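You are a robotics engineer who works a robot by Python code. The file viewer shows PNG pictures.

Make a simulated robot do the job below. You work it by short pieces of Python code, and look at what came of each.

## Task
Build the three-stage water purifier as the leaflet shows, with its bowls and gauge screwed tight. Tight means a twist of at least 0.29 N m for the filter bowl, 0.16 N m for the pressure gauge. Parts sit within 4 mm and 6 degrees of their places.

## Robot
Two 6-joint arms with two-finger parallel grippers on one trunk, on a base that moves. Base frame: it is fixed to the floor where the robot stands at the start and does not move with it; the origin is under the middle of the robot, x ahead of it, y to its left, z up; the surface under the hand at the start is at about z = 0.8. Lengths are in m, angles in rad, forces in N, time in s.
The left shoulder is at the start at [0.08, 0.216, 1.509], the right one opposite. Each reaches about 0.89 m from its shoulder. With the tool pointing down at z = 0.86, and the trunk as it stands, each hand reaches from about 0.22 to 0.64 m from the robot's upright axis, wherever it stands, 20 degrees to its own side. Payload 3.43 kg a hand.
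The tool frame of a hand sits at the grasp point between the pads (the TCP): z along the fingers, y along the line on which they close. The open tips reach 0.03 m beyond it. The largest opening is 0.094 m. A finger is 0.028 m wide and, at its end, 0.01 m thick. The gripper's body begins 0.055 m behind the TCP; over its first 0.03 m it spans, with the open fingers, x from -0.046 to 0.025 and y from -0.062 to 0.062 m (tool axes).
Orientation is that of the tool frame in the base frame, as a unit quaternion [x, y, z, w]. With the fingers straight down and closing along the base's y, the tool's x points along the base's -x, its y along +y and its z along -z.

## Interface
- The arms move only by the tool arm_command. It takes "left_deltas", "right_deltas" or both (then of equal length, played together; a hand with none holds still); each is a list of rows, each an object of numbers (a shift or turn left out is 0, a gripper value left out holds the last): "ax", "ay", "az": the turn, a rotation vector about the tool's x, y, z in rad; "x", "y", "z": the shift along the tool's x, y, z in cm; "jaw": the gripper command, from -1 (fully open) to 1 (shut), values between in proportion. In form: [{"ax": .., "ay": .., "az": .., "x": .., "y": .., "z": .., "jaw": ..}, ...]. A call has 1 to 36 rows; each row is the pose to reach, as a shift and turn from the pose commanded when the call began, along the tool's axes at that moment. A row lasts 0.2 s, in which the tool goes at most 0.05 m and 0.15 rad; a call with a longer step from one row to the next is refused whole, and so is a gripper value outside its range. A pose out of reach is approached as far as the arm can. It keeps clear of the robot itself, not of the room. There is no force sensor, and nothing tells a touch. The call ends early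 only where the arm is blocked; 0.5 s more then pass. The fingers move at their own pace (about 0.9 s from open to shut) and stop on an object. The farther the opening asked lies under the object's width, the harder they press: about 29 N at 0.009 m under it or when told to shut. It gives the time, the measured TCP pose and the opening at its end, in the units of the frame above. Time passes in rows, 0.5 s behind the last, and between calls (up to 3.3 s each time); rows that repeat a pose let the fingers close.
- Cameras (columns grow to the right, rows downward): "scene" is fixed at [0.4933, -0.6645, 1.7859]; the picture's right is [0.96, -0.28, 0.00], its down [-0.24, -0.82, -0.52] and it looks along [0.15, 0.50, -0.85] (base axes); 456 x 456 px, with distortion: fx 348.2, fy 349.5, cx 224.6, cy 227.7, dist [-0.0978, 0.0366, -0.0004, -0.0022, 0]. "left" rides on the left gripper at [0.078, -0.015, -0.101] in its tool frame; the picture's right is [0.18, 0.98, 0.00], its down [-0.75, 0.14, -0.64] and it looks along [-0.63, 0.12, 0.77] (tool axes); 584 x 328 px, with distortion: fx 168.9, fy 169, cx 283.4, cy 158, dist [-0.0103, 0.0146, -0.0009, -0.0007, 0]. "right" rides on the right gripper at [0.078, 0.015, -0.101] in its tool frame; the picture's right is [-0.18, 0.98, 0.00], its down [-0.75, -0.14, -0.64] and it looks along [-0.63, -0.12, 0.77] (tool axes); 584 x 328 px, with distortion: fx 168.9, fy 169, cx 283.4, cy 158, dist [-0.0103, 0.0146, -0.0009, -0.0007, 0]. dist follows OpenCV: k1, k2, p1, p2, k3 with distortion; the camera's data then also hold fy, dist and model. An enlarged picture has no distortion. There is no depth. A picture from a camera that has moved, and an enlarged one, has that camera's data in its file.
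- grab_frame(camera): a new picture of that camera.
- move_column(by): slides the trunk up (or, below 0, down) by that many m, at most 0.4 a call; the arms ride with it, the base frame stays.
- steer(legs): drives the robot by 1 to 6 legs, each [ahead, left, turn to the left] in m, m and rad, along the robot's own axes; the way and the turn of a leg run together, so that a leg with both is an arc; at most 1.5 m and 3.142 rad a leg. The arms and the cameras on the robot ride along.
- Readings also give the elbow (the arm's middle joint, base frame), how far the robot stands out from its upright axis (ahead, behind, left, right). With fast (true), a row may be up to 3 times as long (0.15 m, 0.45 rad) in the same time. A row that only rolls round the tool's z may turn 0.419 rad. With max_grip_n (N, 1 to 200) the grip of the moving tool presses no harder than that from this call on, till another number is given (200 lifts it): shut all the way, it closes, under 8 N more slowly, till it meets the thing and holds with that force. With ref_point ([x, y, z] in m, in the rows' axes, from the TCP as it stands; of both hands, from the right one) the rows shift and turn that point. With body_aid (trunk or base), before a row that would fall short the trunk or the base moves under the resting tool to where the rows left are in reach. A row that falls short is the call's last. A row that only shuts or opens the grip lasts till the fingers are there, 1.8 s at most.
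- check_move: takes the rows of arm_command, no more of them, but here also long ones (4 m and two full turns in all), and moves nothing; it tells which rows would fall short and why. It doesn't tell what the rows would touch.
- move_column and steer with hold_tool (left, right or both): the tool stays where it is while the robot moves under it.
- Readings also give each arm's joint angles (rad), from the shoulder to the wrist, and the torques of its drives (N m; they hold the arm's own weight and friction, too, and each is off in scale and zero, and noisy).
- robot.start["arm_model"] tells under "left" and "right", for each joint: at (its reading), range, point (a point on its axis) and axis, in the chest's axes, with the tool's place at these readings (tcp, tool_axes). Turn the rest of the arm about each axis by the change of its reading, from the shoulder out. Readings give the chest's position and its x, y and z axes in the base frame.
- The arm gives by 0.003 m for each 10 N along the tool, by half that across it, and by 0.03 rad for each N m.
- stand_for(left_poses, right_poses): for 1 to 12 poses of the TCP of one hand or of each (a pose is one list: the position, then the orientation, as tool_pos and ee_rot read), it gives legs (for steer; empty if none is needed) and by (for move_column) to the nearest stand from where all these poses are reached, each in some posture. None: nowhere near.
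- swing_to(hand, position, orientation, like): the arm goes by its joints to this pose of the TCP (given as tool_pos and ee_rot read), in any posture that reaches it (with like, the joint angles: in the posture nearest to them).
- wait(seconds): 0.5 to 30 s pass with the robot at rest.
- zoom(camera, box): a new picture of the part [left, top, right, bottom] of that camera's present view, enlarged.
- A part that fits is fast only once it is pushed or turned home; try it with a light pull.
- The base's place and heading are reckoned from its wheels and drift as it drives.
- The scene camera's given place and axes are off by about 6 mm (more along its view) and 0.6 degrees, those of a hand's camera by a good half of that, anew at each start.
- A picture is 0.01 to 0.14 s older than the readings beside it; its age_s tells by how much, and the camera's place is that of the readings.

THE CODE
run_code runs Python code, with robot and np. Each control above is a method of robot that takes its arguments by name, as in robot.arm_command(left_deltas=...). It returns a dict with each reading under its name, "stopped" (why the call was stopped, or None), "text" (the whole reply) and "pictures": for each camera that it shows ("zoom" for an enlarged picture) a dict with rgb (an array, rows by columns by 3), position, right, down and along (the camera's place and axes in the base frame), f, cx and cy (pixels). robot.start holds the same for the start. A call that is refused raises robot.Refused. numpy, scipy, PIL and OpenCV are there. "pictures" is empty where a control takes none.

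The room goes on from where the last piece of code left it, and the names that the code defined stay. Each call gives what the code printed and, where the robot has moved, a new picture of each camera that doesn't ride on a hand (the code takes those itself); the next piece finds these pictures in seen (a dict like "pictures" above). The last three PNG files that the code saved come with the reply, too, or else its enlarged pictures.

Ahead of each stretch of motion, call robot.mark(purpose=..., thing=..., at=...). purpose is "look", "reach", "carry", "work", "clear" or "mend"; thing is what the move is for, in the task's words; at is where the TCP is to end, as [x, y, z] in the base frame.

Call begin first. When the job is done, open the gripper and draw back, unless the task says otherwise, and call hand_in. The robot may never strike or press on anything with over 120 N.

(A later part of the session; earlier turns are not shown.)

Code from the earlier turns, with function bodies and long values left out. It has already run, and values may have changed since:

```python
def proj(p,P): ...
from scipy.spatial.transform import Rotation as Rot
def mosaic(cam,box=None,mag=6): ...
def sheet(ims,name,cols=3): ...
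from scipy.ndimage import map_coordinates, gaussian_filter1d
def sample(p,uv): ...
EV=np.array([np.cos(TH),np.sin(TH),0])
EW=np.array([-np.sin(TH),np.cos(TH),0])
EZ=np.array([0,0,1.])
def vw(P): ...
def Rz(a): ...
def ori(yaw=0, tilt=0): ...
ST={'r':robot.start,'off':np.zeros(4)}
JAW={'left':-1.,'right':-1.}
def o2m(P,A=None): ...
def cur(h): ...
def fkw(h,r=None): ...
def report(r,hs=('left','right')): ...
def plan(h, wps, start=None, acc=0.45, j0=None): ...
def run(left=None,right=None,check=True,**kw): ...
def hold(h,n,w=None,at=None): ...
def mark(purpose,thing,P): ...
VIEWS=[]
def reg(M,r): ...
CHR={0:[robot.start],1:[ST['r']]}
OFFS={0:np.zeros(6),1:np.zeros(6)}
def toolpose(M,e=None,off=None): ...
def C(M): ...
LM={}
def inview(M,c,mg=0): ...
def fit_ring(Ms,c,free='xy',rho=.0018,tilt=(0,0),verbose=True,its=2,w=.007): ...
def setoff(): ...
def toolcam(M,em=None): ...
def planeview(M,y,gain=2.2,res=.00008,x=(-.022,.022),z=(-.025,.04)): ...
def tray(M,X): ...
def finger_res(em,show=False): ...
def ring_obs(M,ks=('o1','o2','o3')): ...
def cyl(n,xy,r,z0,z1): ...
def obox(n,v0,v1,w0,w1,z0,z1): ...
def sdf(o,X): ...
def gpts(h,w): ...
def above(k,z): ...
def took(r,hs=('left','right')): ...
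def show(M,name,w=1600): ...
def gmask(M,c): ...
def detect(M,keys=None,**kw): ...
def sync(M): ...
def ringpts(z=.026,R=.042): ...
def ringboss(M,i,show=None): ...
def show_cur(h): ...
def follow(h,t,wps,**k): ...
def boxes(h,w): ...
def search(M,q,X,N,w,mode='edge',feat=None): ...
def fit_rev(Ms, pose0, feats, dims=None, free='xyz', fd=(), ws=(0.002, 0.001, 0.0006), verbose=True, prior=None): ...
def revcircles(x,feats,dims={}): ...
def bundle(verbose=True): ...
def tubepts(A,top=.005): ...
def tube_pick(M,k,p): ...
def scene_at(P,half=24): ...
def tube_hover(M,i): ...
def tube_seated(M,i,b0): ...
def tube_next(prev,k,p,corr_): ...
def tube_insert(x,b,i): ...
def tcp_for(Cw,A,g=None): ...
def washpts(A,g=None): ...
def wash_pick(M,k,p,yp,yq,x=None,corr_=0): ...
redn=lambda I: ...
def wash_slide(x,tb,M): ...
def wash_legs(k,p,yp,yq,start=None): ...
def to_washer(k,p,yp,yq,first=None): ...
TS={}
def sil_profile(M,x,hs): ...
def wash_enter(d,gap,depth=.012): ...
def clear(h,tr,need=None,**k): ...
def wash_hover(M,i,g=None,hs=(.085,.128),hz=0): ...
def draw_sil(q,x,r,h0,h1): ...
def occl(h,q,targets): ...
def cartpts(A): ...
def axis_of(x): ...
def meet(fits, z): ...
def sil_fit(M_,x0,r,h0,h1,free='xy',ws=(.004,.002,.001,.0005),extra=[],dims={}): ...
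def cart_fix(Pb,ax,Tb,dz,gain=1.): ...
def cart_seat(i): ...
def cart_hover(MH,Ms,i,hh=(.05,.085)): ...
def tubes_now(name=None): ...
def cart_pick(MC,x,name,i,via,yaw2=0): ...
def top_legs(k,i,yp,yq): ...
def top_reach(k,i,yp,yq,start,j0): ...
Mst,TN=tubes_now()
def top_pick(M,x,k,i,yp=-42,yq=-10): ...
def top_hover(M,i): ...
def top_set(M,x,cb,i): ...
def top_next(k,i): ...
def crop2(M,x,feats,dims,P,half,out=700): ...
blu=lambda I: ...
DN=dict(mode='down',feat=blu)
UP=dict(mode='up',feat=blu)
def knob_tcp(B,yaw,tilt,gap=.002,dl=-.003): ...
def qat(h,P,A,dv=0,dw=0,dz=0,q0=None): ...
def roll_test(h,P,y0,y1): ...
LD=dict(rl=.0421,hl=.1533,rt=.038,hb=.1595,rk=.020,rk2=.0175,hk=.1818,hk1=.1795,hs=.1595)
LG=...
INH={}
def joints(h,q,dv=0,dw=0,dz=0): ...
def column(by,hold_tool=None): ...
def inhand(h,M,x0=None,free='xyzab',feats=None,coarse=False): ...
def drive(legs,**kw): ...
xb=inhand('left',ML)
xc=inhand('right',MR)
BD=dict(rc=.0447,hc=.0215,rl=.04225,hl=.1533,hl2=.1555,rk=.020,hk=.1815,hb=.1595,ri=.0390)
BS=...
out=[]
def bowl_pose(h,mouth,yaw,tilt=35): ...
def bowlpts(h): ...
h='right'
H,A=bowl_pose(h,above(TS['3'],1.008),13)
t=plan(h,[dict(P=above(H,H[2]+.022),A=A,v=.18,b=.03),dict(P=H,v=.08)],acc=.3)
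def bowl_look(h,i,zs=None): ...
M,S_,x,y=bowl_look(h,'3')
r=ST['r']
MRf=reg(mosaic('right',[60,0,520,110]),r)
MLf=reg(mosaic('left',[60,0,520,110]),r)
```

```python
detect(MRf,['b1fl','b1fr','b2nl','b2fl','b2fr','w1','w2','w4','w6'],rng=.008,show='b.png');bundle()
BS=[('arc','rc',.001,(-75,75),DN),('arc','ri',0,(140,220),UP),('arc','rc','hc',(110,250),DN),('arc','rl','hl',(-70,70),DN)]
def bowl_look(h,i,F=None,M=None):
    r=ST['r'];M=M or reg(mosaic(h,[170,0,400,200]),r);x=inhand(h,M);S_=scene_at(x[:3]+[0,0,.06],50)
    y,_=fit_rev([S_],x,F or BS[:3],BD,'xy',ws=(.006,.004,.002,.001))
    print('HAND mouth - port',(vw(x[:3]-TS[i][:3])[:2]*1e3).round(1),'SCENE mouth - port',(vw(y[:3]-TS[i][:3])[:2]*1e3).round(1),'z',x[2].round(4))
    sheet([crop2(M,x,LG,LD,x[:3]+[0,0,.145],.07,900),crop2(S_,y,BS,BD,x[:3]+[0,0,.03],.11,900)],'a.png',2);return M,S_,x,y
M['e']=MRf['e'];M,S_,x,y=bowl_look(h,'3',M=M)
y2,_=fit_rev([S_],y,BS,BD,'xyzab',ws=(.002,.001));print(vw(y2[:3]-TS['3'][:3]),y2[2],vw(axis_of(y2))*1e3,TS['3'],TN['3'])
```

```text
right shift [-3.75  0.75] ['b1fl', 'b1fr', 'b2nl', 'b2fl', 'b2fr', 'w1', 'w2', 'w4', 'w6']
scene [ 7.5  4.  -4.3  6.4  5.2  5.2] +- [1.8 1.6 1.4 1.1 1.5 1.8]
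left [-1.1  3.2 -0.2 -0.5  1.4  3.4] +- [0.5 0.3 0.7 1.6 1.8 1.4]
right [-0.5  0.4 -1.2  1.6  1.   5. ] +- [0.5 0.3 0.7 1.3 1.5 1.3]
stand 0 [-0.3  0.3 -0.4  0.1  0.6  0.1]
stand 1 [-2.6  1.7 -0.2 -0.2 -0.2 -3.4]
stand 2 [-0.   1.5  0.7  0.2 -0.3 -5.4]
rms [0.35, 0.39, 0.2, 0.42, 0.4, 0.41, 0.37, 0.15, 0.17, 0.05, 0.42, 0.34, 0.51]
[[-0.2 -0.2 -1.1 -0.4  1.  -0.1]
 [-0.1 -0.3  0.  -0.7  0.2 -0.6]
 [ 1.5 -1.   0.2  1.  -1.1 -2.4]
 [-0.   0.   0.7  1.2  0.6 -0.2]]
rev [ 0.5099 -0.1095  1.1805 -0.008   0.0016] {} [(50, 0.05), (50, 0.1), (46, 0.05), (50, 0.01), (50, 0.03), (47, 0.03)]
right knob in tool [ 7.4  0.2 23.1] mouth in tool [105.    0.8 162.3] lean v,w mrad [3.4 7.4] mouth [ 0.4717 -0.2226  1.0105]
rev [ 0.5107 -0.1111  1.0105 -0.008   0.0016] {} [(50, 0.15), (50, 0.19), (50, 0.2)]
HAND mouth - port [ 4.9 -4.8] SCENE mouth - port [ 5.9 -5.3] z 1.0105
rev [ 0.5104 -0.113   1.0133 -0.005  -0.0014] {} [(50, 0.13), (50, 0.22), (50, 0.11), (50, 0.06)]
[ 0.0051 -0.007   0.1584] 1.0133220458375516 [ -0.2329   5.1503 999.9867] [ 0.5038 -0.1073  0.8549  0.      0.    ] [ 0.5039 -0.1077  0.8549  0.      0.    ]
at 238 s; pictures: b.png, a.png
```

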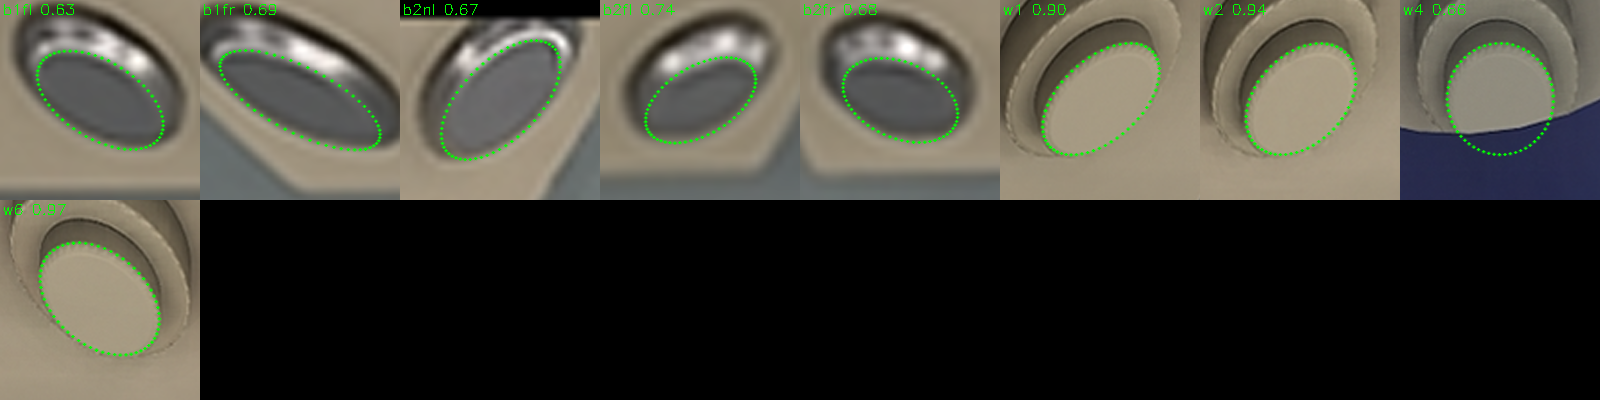

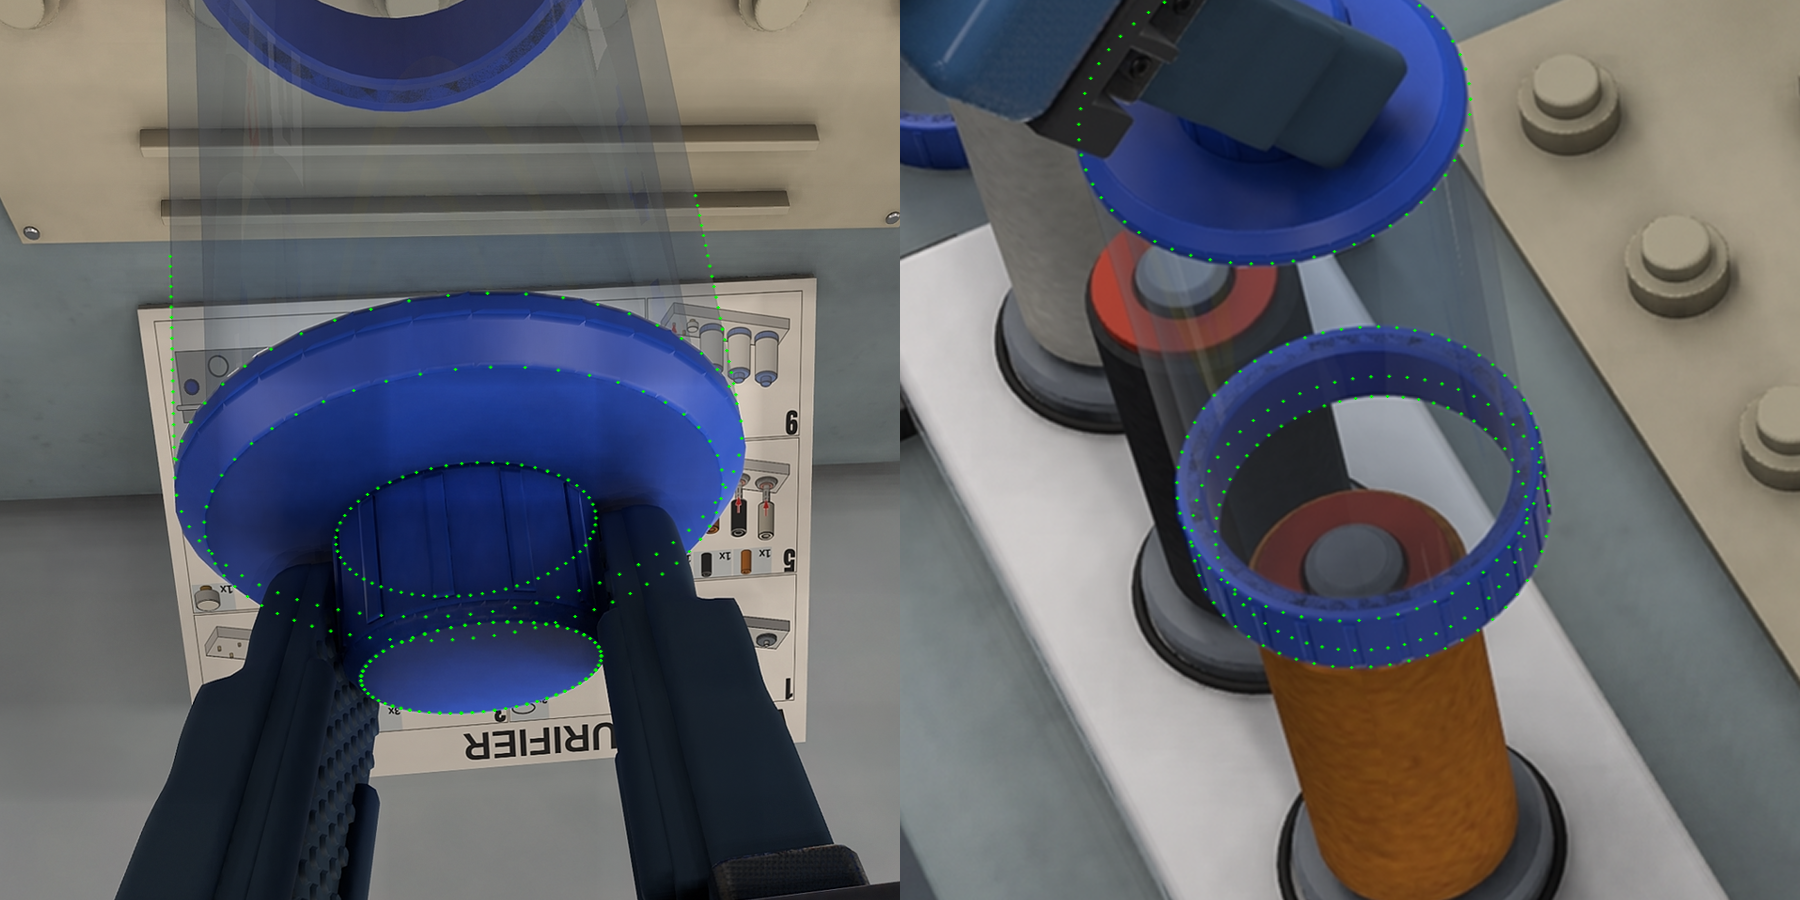

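```python
def moved(h,x,target,ax=None):
    # commanded pose that takes the mouth (measured pose x) to target and makes the axis ax plumb
    P,A=cur(h);R_=Rot.from_rotvec(np.cross(axis_of(x) if ax is None else ax,EZ)).as_matrix();return np.array(target)+R_@(P-x[:3]),R_@A
xm=(x+y)/2;ax=EZ+.002*EV+.0062*EW
P1,A1=moved(h,xm,above(TS['3'],1.003),ax);P2,_=moved(h,xm,above(TS['3'],.868),ax)
t=plan(h,[dict(P=P1,A=A1,v=.04,b=.004),dict(P=P2,v=.09)],acc=.25);clear(h,t,held=bowlpts(h))
mark('carry','filter bowl',P2);r=run(right=t)
M,S_,x,y=bowl_look(h,'3')
```

```text
right 11 rows; ik err 0.0000 q4min 2.06 q6max 1.81 q7 0.02 0.04 ['cart3:4mm held@3', 'boss3:12mm held@10', 'tube3:19mm held@5', 'manifold:26mm held@10']
t 240.5 stopped None chest [-0.0126, -0.1144, 1.5052]
right vw [ 0.4547 -0.2162  1.0592] read-cmd [ 6.5 -2.5  1.6] [-8.  1.  3.] fk-cmd [ 6.7 -2.5  1.9] [-7. -1.  3.] w 0.039 
   q [-0.248, -0.087, 0.0, 2.049, -0.016, -1.347, 0.017] tq [-0.96, 8.27, 0.41, 10.52, 0.06, 0.78, -0.06]
rev [ 0.5049 -0.1076  1.0381 -0.0004 -0.0034] {} [(50, 0.05), (50, 0.1), (48, 0.04), (50, 0.01), (50, 0.02), (50, 0.03)]
right knob in tool [ 7.4  0.3 23.1] mouth in tool [105.    0.8 162.3] lean v,w mrad [-3.3  1.2] mouth [ 0.4683 -0.2185  0.8681]
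rev [ 0.5045 -0.1081  0.8681 -0.0004 -0.0034] {} [(50, 0.3), (20, 0.44), (21, 0.05)]
HAND mouth - port [ 1.6 -0.8] SCENE mouth - port [ 0.5 -1. ] z 0.8681
at 241 s; pictures: scene, a.png
```

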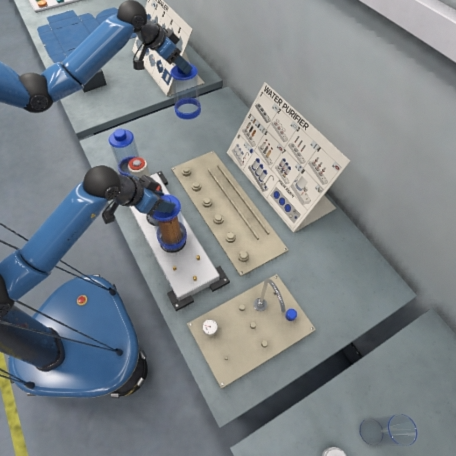

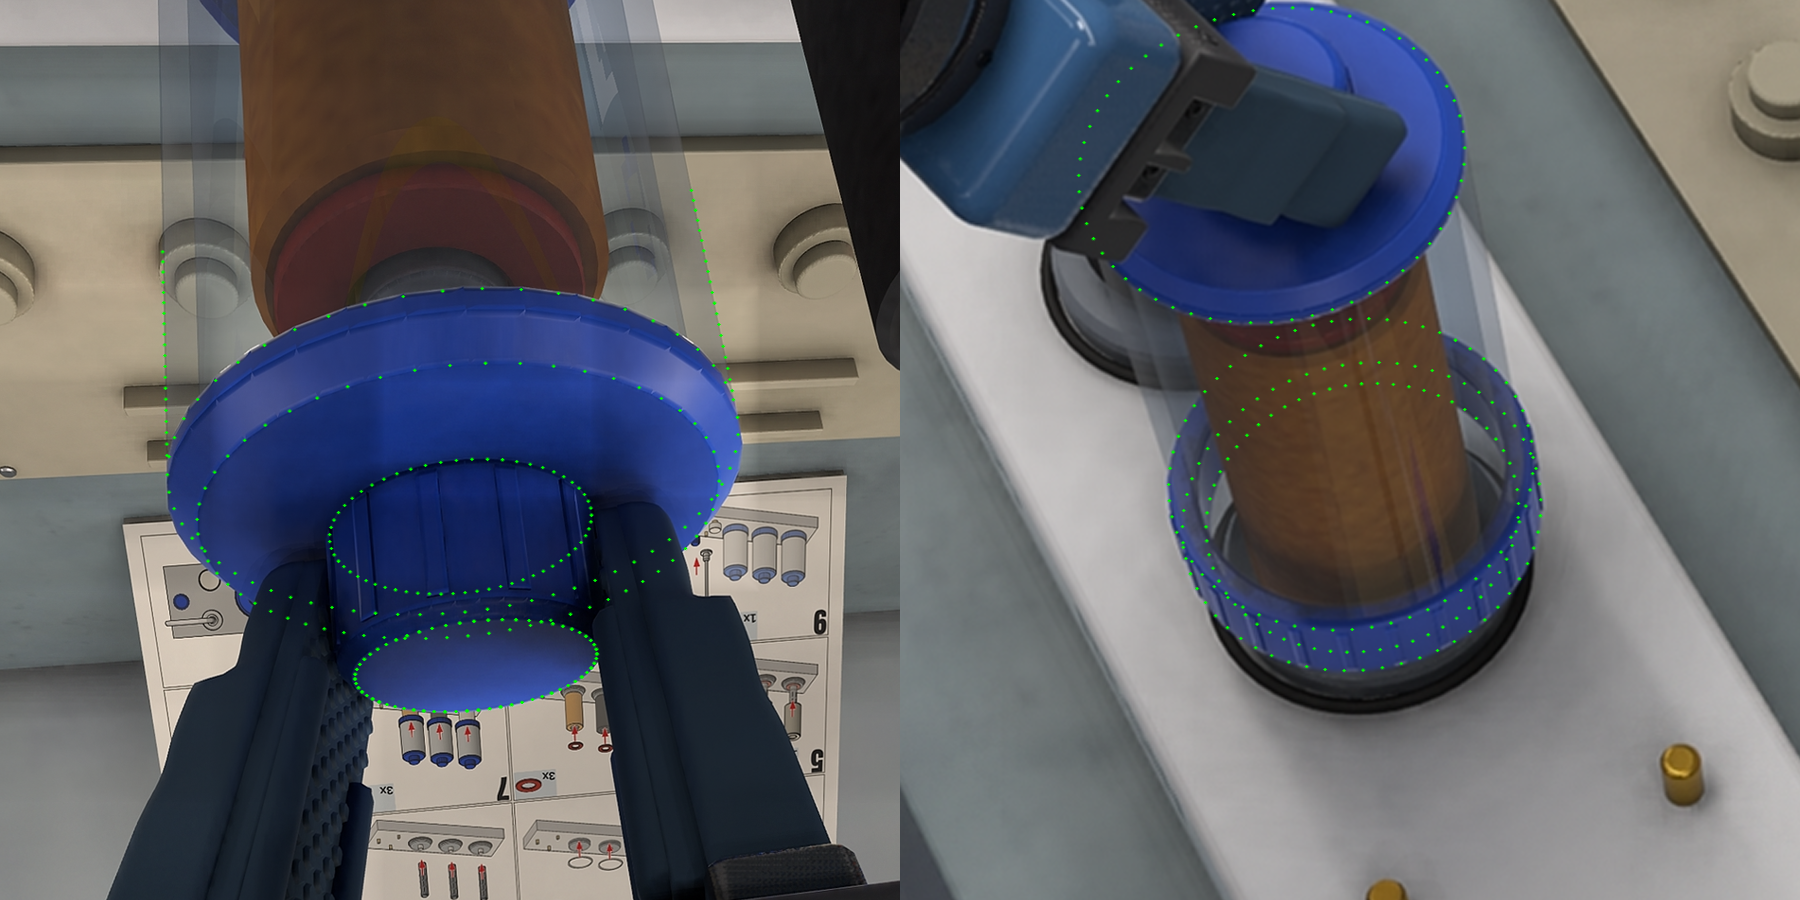

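```python
xm=(x+y)/2;ax=EZ-.002*EV
P1,A1=moved(h,xm,above(TS['3'],.862),ax);P2,_=moved(h,xm,above(TS['3'],.8505),ax)
t=plan(h,[dict(P=P1,A=A1,v=.03,b=.002),dict(P=P2,v=.015)],acc=.25)
mark('carry','filter bowl',P2);r=run(right=t)
M,S_,x,y=bowl_look(h,'3',F=BS[:1])
```

```text
t 242.0 stopped None chest [-0.0134, -0.1149, 1.5063]
right vw [ 0.454  -0.2153  1.0417] read-cmd [ 7.2 -3.4  4.2] [-7. -1.  1.] fk-cmd [ 7.1 -3.3  6.2] [-7. -2.  1.] w 0.039 
   q [-0.25, -0.096, 0.0, 2.011, -0.019, -1.302, 0.021] tq [-1.8, 4.64, 0.43, 5.89, 0.61, -0.14, -0.09]
rev [ 0.5048 -0.1074  1.0237 -0.0024  0.0009] {} [(50, 0.04), (48, 0.1), (48, 0.04), (50, 0.01), (50, 0.02), (50, 0.03)]
right knob in tool [ 7.4  0.3 23.2] mouth in tool [105.5   1.  162. ] lean v,w mrad [1.5 2.2] mouth [ 0.4675 -0.2185  0.8537]
rev [ 0.5035 -0.1095  0.8537 -0.0024  0.0009] {} [(50, 0.11)]
HAND mouth - port [ 0.7 -0.7] SCENE mouth - port [-0.8 -2.1] z 0.8537
at 242 s; pictures: scene, a.png
```

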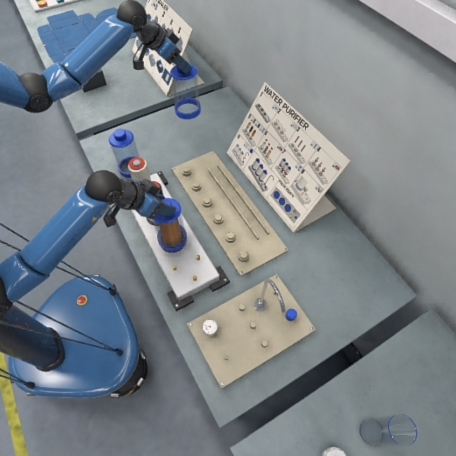

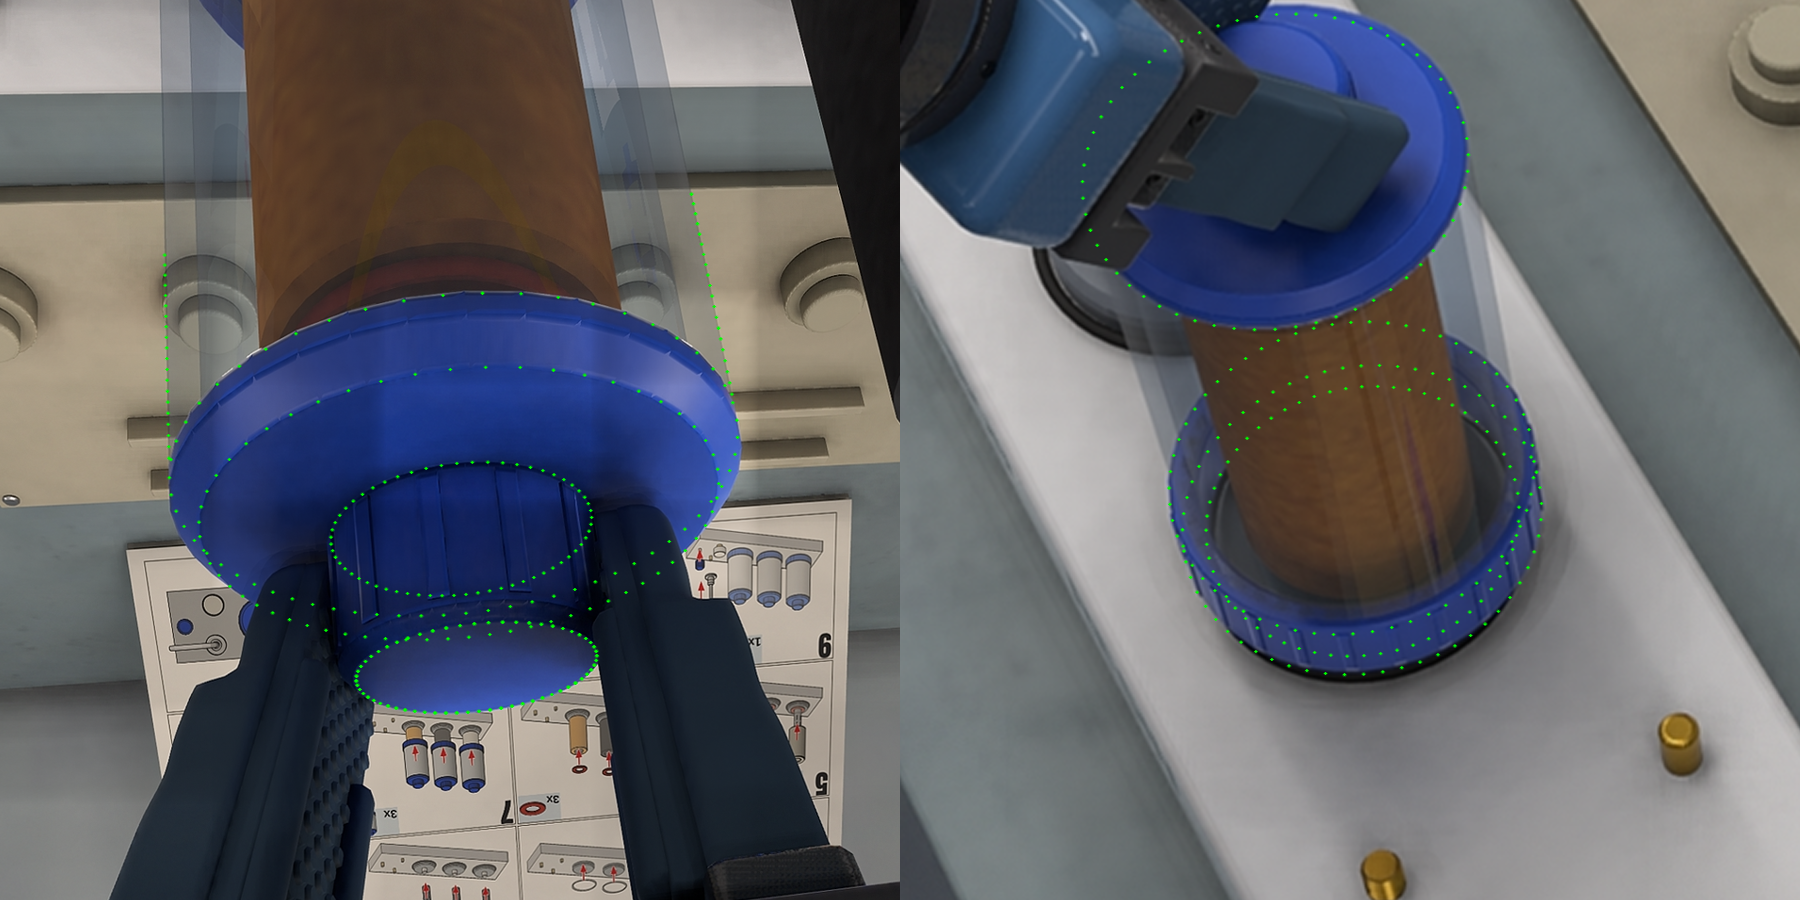

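```python
def roll(t0,ang,dz=0,vmax=.41,acc=.2,vend=None):
    # rows that roll about the tool's z by ang (clockwise from above is +), sinking dz
    P,A,j=t0;L=abs(ang);n=1
    while True:
        i=np.arange(n);st=np.minimum(np.minimum((i+1)*acc,(n-i)*acc),vmax)
        if st.sum()>=L: break
        n+=1
    s=np.cumsum(st*L/st.sum())
    return [(P+A[:,2]*dz*u/L,A@Rz(np.sign(ang)*u),j) for u in s]
def upright_over(h,top,yaw,gap):
    # commanded pose with the true tool plumb over the lid centre 'top', from the present reading's bias
    Pc,Ac=cur(h);Pt,At=o2m(*fkw(h));return np.array(top)+[0,0,.03+gap]-(Pt-Pc)*[1,1,0],(Ac@At.T)@ori(yaw,0)
P,A=cur(h);top=above(TS['3'],.8535+.160)
t=[(P+.001*EW+[0,0,.002],A,1.)];t+=hold(h,1,w=.062,at=t[-1])
U,AU=upright_over(h,top,14,.003);U[2]-=.002
t+=follow(h,t,[dict(P=(t[-1][0]+U)/2+[0,0,.003],A=A@Rot.from_rotvec(Rot.from_matrix(A.T@AU).as_rotvec()/2).as_matrix(),v=.21,b=.05),dict(P=U,A=AU,v=.21)],acc=.8)
t+=roll(t[-1],-2.85)
print(len(t),vw(U-P)*1e3);clear(h,t,skip=['cart3','tube3'])
mark('reach','filter bowl',U);r=run(right=t)
M=reg(mosaic(h,[170,0,400,200]),r);show(M,'a.png',1200)
```

```text
17 [6.5602 2.3987 2.8469]
right 17 rows; ik err 0.0000 q4min 1.71 q6max 1.96 q7 -2.84 0.04 ['cart2:45mm finger@15', 'tube2:53mm finger@15', 'cart1:145mm finger@8', 'boss3:157mm finger@1']
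t 246.2 stopped None chest [-0.0127, -0.1147, 1.5052]
right vw [ 0.4606 -0.2129  1.0445] read-cmd [ 7.8 -3.4  0.9] [-6.  4.  0.] fk-cmd [ 5.8 -3.2  2.2] [-7.  2.  0.] w 0.0617 
   q [-0.243, 0.262, 0.0, 1.698, 0.003, -1.963, -2.85] tq [-0.87, 11.95, 0.41, 8.43, 0.09, -0.01, -0.01]
at 246 s; pictures: scene, a.png
```

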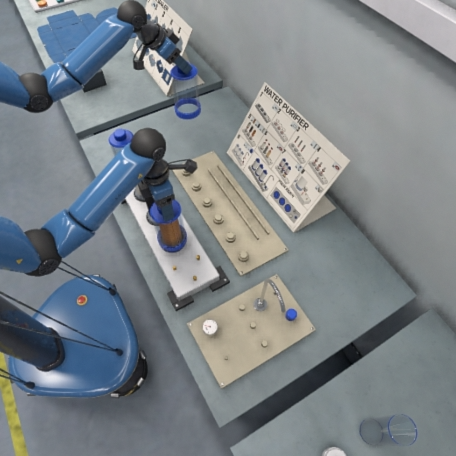

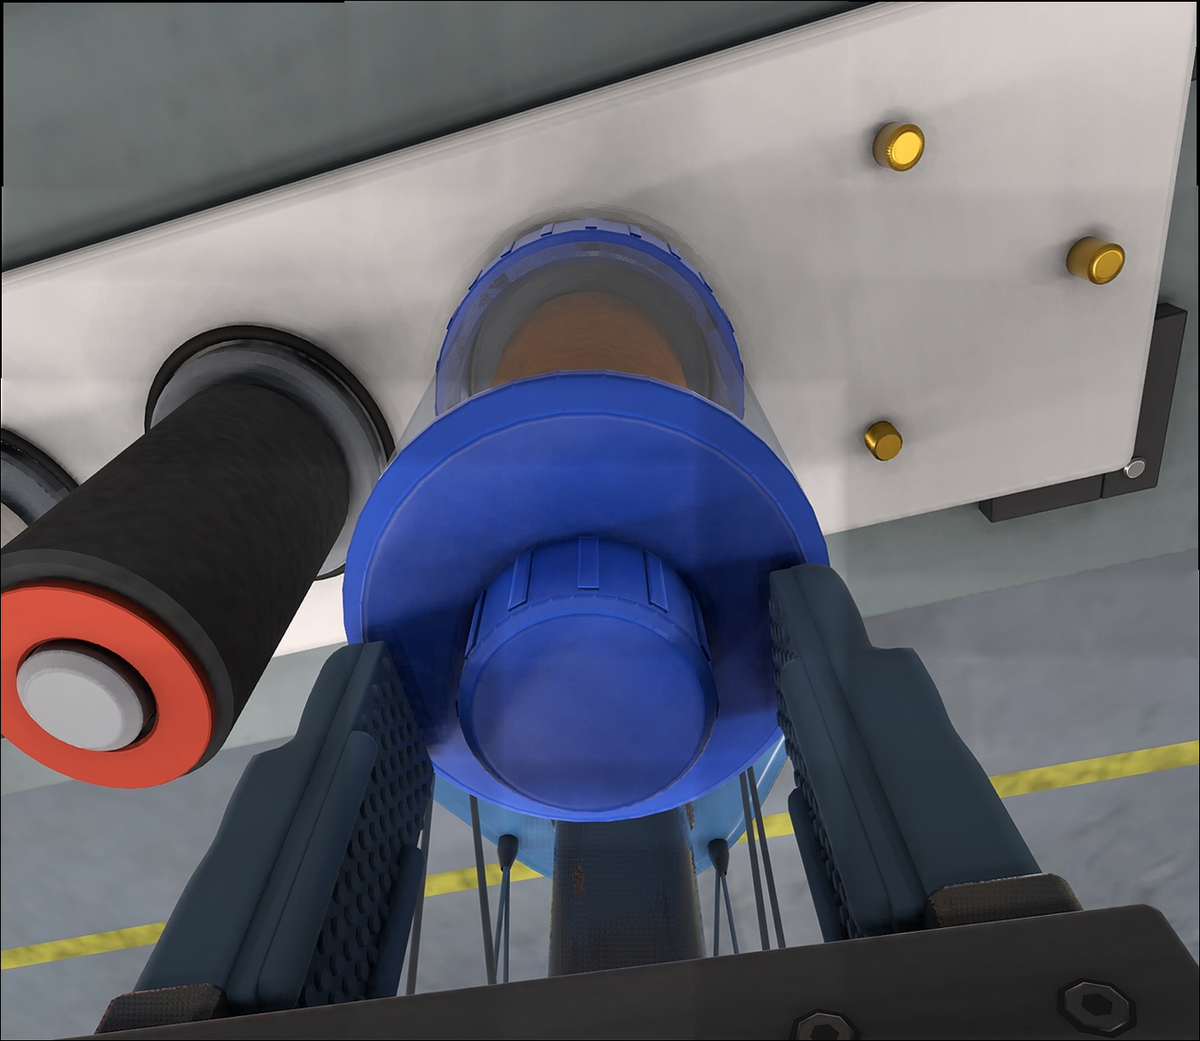

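```python
UF=[('arc','rl','hl',(-70,70),DN),('arc','rt','hb',(-70,70)),('arc','rk2','hk',(-180,180)),('arc',.0421,.1562,(160,200),DN),('arc',.0447,.001,(-50,50),DN)]
def up_fit(h,M,i,z0,free='xyzab'):
    Pt,At=toolpose(M);o=.17;D=dict(LD)
    for k in('hl','hb','hs','hk'): D[k]-=o
    F=[(f[0],f[1],f[2]-o,*f[3:]) if not isinstance(f[2],str) else f for f in UF]
    x,_=fit_rev([M],np.r_[TS[i][:2],z0+o],[F[0],F[3]],D,'xyz',ws=(.006,.004,.002),verbose=False)
    x,_=fit_rev([M],x,F[:4],D,'xyz',ws=(.002,.001,.0006),verbose=False)
    x,_=fit_rev([M],x,F,D,free,ws=(.003,.0015,.0008,.0005));top=x[:3].copy();x[:3]-=o*axis_of(x)
    print('knob in tool',(At.T@(top-Pt)*1e3).round(1),'axis in tool',(At.T@axis_of(x)*1e3).round(1)[:2],'lean',(vw(axis_of(x))[:2]*1e3).round(1),'mouth-port',(vw(x[:3]-TS[i][:3])[:2]*1e3).round(1),'z',x[2].round(4));return x
x=up_fit(h,M,'3',.8535)
S_=scene_at(x[:3]+[0,0,.06],50);y,_=fit_rev([S_],np.r_[TS['3'][:2],.8535],[BS[0],BS[3]],BD,'xz',ws=(.004,.002,.001));print(vw(y[:3]-TS['3'][:3])*1e3,y[2])
sheet([crop2(M,x,UF,LD,x[:3]+[0,0,.13],.075,900),crop2(S_,y,BS,BD,x[:3]+[0,0,.06],.11,900)],'a.png',2)
```

```text
rev [ 0.5066 -0.1072  1.0245  0.0031  0.0058] {} [(46, 0.12), (48, 0.11), (50, 0.25), (48, 0.04), (35, 0.31)]
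knob in tool [ 4.1  1.  22.7] axis in tool [1.5 2.4] lean [ 5.  -4.4] mouth-port [1.9 0.2] z 0.8545
rev [ 0.5038 -0.1073  0.8521  0.      0.    ] {} [(49, 0.53), (50, 0.1)]
[ 0.071  -0.0164 -2.7626] 0.8521373565272877
at 246 s; pictures: a.png
```

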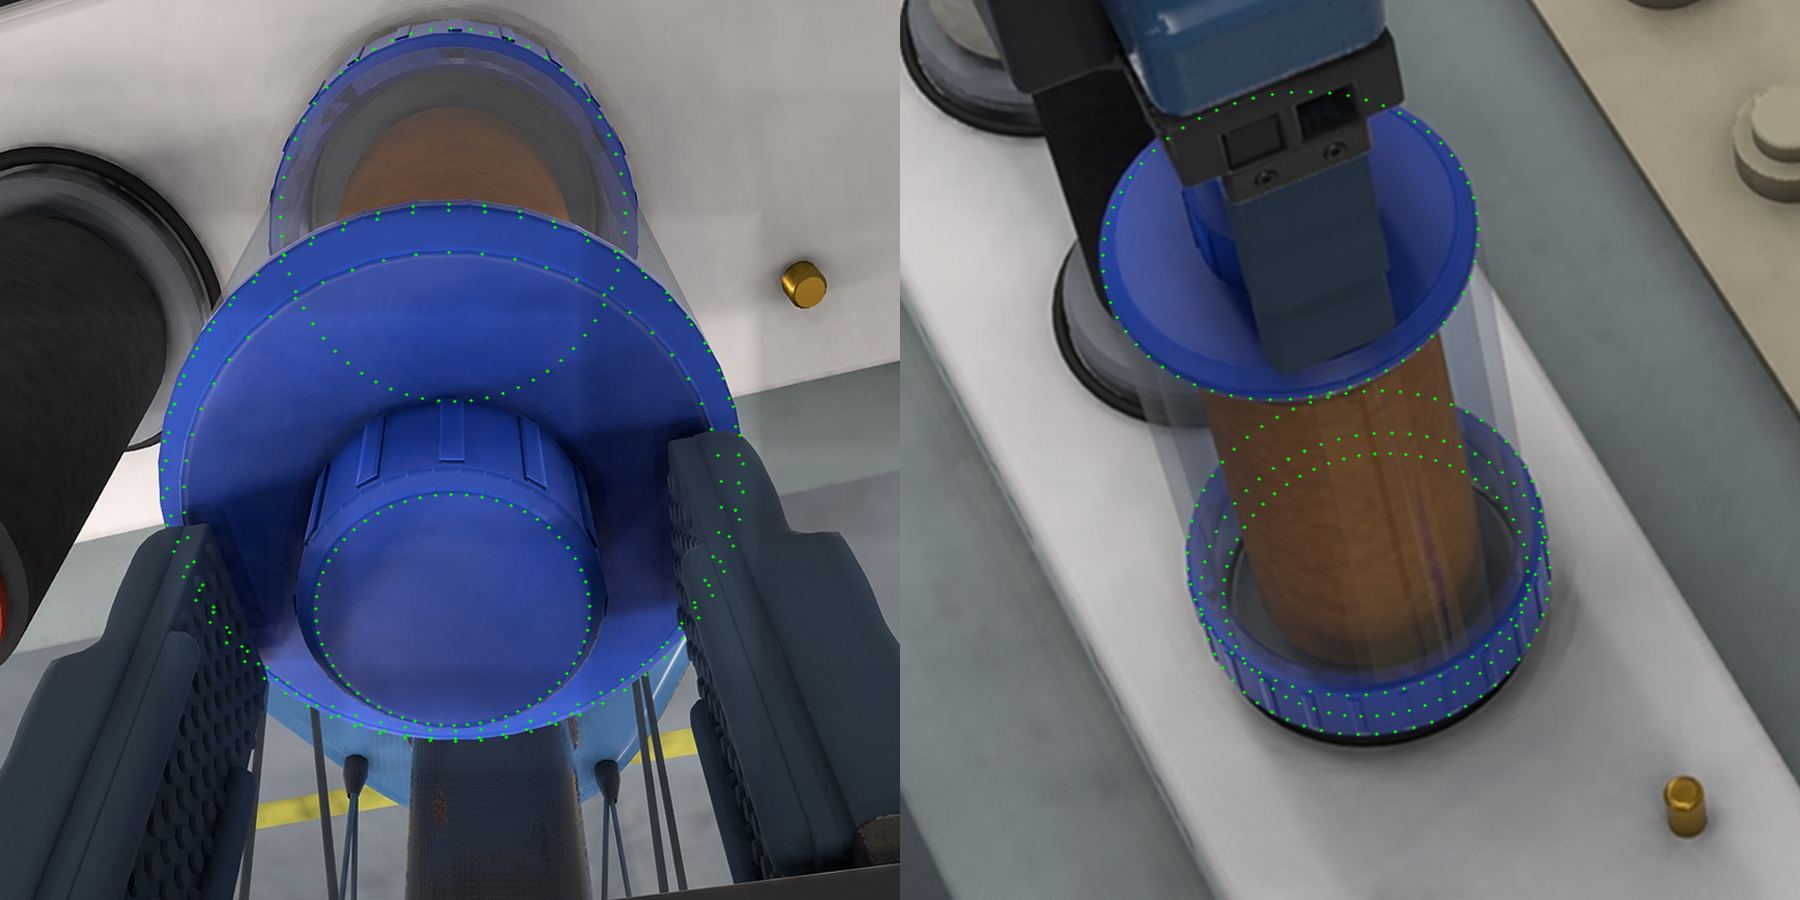

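```python
P,A=cur(h);P1=P+A@[.0035,.001,0]
t=[(P1,A,JAW[h])];t+=hold(h,1,w=0,at=t[-1]);t+=roll(t[-1],2.85,dz=.002)
mark('work','filter bowl',t[-1][0])
try: r=run(right=t,max_grip_n=14)
except robot.Refused as e: print('REFUSED',e)
```

```text
t 250.0 stopped None chest [-0.0124, -0.1152, 1.5052]
right vw [ 0.4641 -0.2141  1.0425] read-cmd [ 6.5 -2.9  0.6] [-6. -2.  3.] fk-cmd [ 5.  -3.4  1.1] [-6.  0.  1.] w 0.0395 
   q [-0.241, 0.265, 0.0, 1.684, 0.002, -1.95, -0.003] tq [-1.67, 13.26, 0.33, 8.53, 0.45, -0.08, 0.01]
at 250 s; pictures: scene
```

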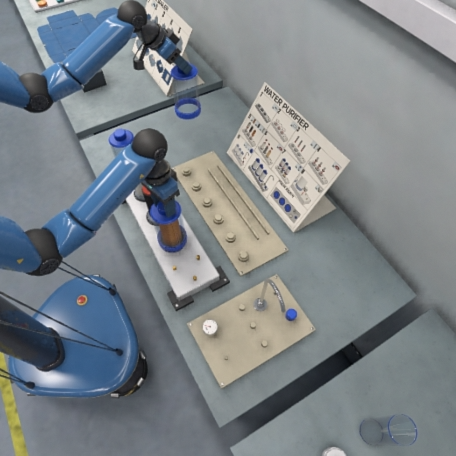

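```python
UF=[('arc','rl','hl',(-70,70),DN),('arc','rt','hb',(-70,70)),('arc','rk2','hk',(-60,60)),('arc',.0421,.1562,(160,200),DN),('arc',.0447,.0212,(-50,50))]
def ribs(M,x):
    # angle (deg, mod 30) of the knob's ribs, in the map and in the tool
    q=C(M);o=q['position'];a0=np.arctan2(o[1]-x[1],o[0]-x[0]);a=a0+np.radians(np.arange(-45,45,.25));ax=axis_of(x);I=0
    for hh in np.linspace(.165,.176,8): I=I+sample(M,proj(q,x[:3]+ax*hh+.0201*np.c_[np.cos(a),np.sin(a),0*a])[None])[0].sum(1)
    g=abs(gaussian_filter1d(I,1.5,order=1));best=max(np.arange(0,30,.25),key=lambda p:sum(np.interp(np.radians(p+30*k+s*2.9),a,g,left=0,right=0) for k in range(-14,14) for s in(1,-1)))
    At=toolpose(M)[1];return round(best,1),round((best-np.degrees(np.arctan2(At[1,0],At[0,0])))%30,1)
def screw_look(h,i,z0,name='a.png'):
    M=reg(mosaic(h,[200,20,370,175]),ST['r']);x=up_fit(h,M,i,z0);print('ribs map/tool',ribs(M,x))
    S_=scene_at(x[:3]+[0,0,.06],45);y,_=fit_rev([S_],np.r_[TS[i][:2],z0],[BS[3]],BD,'xz',ws=(.004,.002,.001),verbose=False);print('scene lid: dv',(vw(y[:3]-TS[i][:3])[0]*1e3).round(1),'z',y[2].round(4))
    sheet([crop2(M,x,UF,LD,x[:3]+[0,0,.13],.07,800),crop2(S_,y,BS[3:],BD,x[:3]+[0,0,.06],.11,800)],name,2);return M,x,y
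x0=up_fit(h,M,'3',.8535);print(ribs(M,x0));y0,_=fit_rev([S_],np.r_[TS['3'][:2],.8535],[BS[3]],BD,'xz',ws=(.004,.002,.001))
M,x,y=screw_look(h,'3',.852)
```

```text
rev [ 0.5071 -0.1071  1.0253  0.0004 -0.0003] {} [(50, 0.2), (48, 0.37), (50, 0.17), (49, 0.04), (50, 0.06)]
knob in tool [ 4.6  0.8 21.8] axis in tool [-4.1 -1.5] lean [-0.3 -0.3] mouth-port [ 3.4 -0.5] z 0.8553
(np.float64(0.8), np.float64(20.5))
rev [ 0.5038 -0.1073  0.8522  0.      0.    ] {} [(50, 0.1)]
rev [ 0.5037 -0.1076  1.0217 -0.0001  0.0008] {} [(50, 0.17), (50, 0.38), (50, 0.16), (50, 0.04), (50, 0.06)]
knob in tool [ 1.4  0.2 22.4] axis in tool [0.3 1.6] lean [ 0.8 -0.1] mouth-port [-0.2 -0.3] z 0.8517
ribs map/tool (np.float64(15.0), np.float64(18.0))
scene lid: dv -0.0 z 0.8505
at 250 s; pictures: a.png
```

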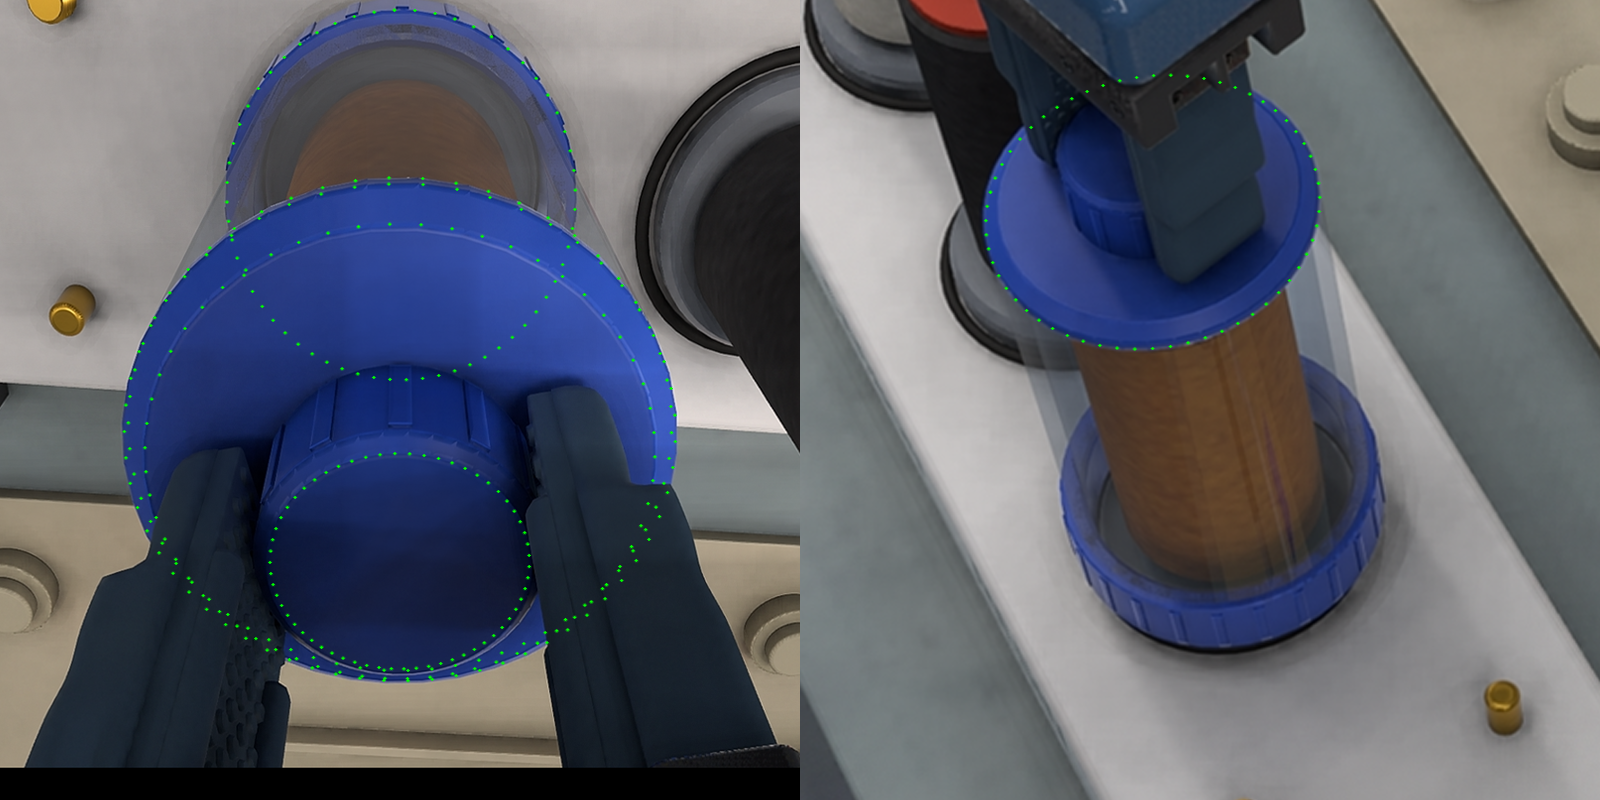

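```python
PITCH=.004
def turn(h,ang,shift=np.zeros(3),regrip=None,thing='filter bowl',vmax=.41,**kw):
    P,A=cur(h);t=[];t0=(P+shift,A,JAW[h])
    if regrip:
        t=hold(h,1,w=.052);t+=[(p+shift,a,j) for p,a,j in roll(t[-1],-regrip)];t+=hold(h,1,w=0,at=t[-1]);t0=t[-1]
    t+=roll(t0,ang,dz=PITCH*ang/2/np.pi,vmax=vmax);mark('work',thing,t[-1][0]);return run(**{h:t},**kw)
r=turn(h,2.88,shift=-.0005*EW);M,x,y=screw_look(h,'3',.849)
```

```text
t 252.1 stopped None chest [-0.0131, -0.1151, 1.5052]
right vw [ 0.4641 -0.2146  1.0407] read-cmd [ 6.6 -3.4  1.3] [-6.  0.  4.] fk-cmd [ 5.4 -2.8  1.9] [-6.  1.  1.] w 0.0395 
   q [-0.239, 0.267, 0.0, 1.677, 0.003, -1.946, 2.875] tq [-0.3, 14.0, 0.41, 9.0, 0.05, 0.32, -0.03]
rev [ 0.5073 -0.1064  1.0209 -0.0005 -0.0001] {} [(50, 0.11), (50, 0.12), (48, 0.24), (50, 0.04), (50, 0.05)]
knob in tool [ 1.5  0.2 21.9] axis in tool [-1.  -3.7] lean [0.  0.5] mouth-port [3.6 0. ] z 0.8509
ribs map/tool (np.float64(23.0), np.float64(11.0))
scene lid: dv 0.0 z 0.8485
at 252 s; pictures: scene, a.png
```

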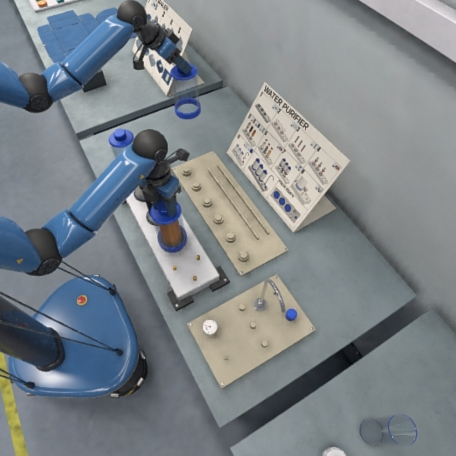

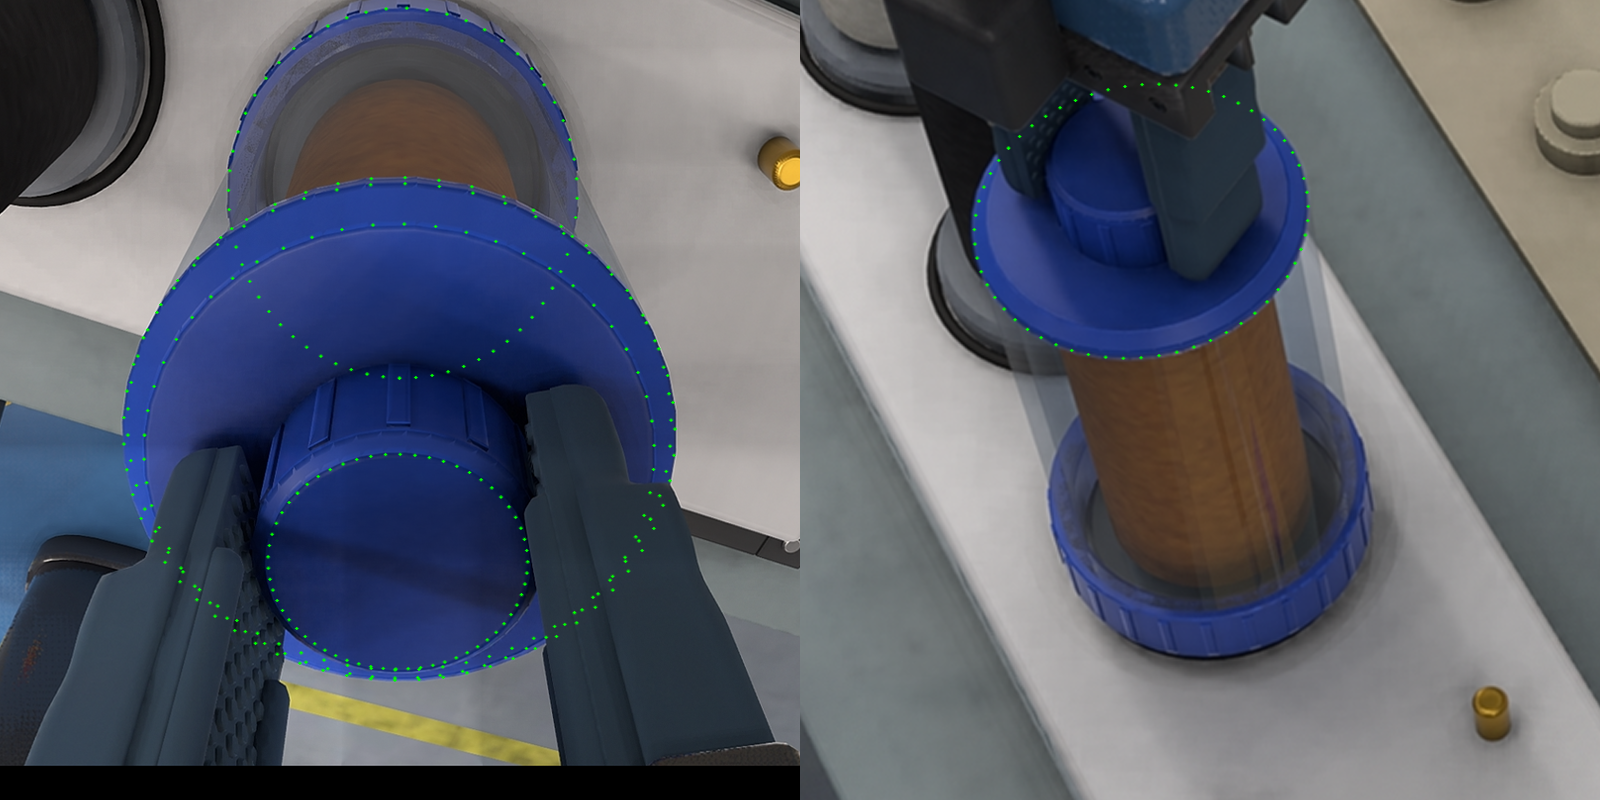

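```python
r=turn(h,4.6,regrip=5.75);M,x,y=screw_look(h,'3',.846)
```

```text
t 260.3 stopped None chest [-0.0133, -0.1133, 1.5048]
right vw [ 0.4641 -0.2145  1.0377] read-cmd [ 6.  -2.9  1.9] [-2. -1.  2.] fk-cmd [ 5.1 -1.6  1.1] [-0. -4.  2.] w 0.0389 
   q [-0.237, 0.26, 0.0, 1.676, 0.007, -1.93, 1.724] tq [1.24, 13.18, 0.45, 9.07, -0.78, -0.04, 0.02]
rev [ 0.5059 -0.1065  1.0178  0.002  -0.0027] {} [(50, 0.1), (50, 0.14), (50, 0.14), (50, 0.06), (50, 0.06)]
knob in tool [ 0.6  0.1 21.5] axis in tool [6.2 1.7] lean [-3.  -1.3] mouth-port [2.8 0.5] z 0.8479
ribs map/tool (np.float64(7.8), np.float64(19.8))
scene lid: dv -0.0 z 0.8456
at 260 s; pictures: scene, a.png
```

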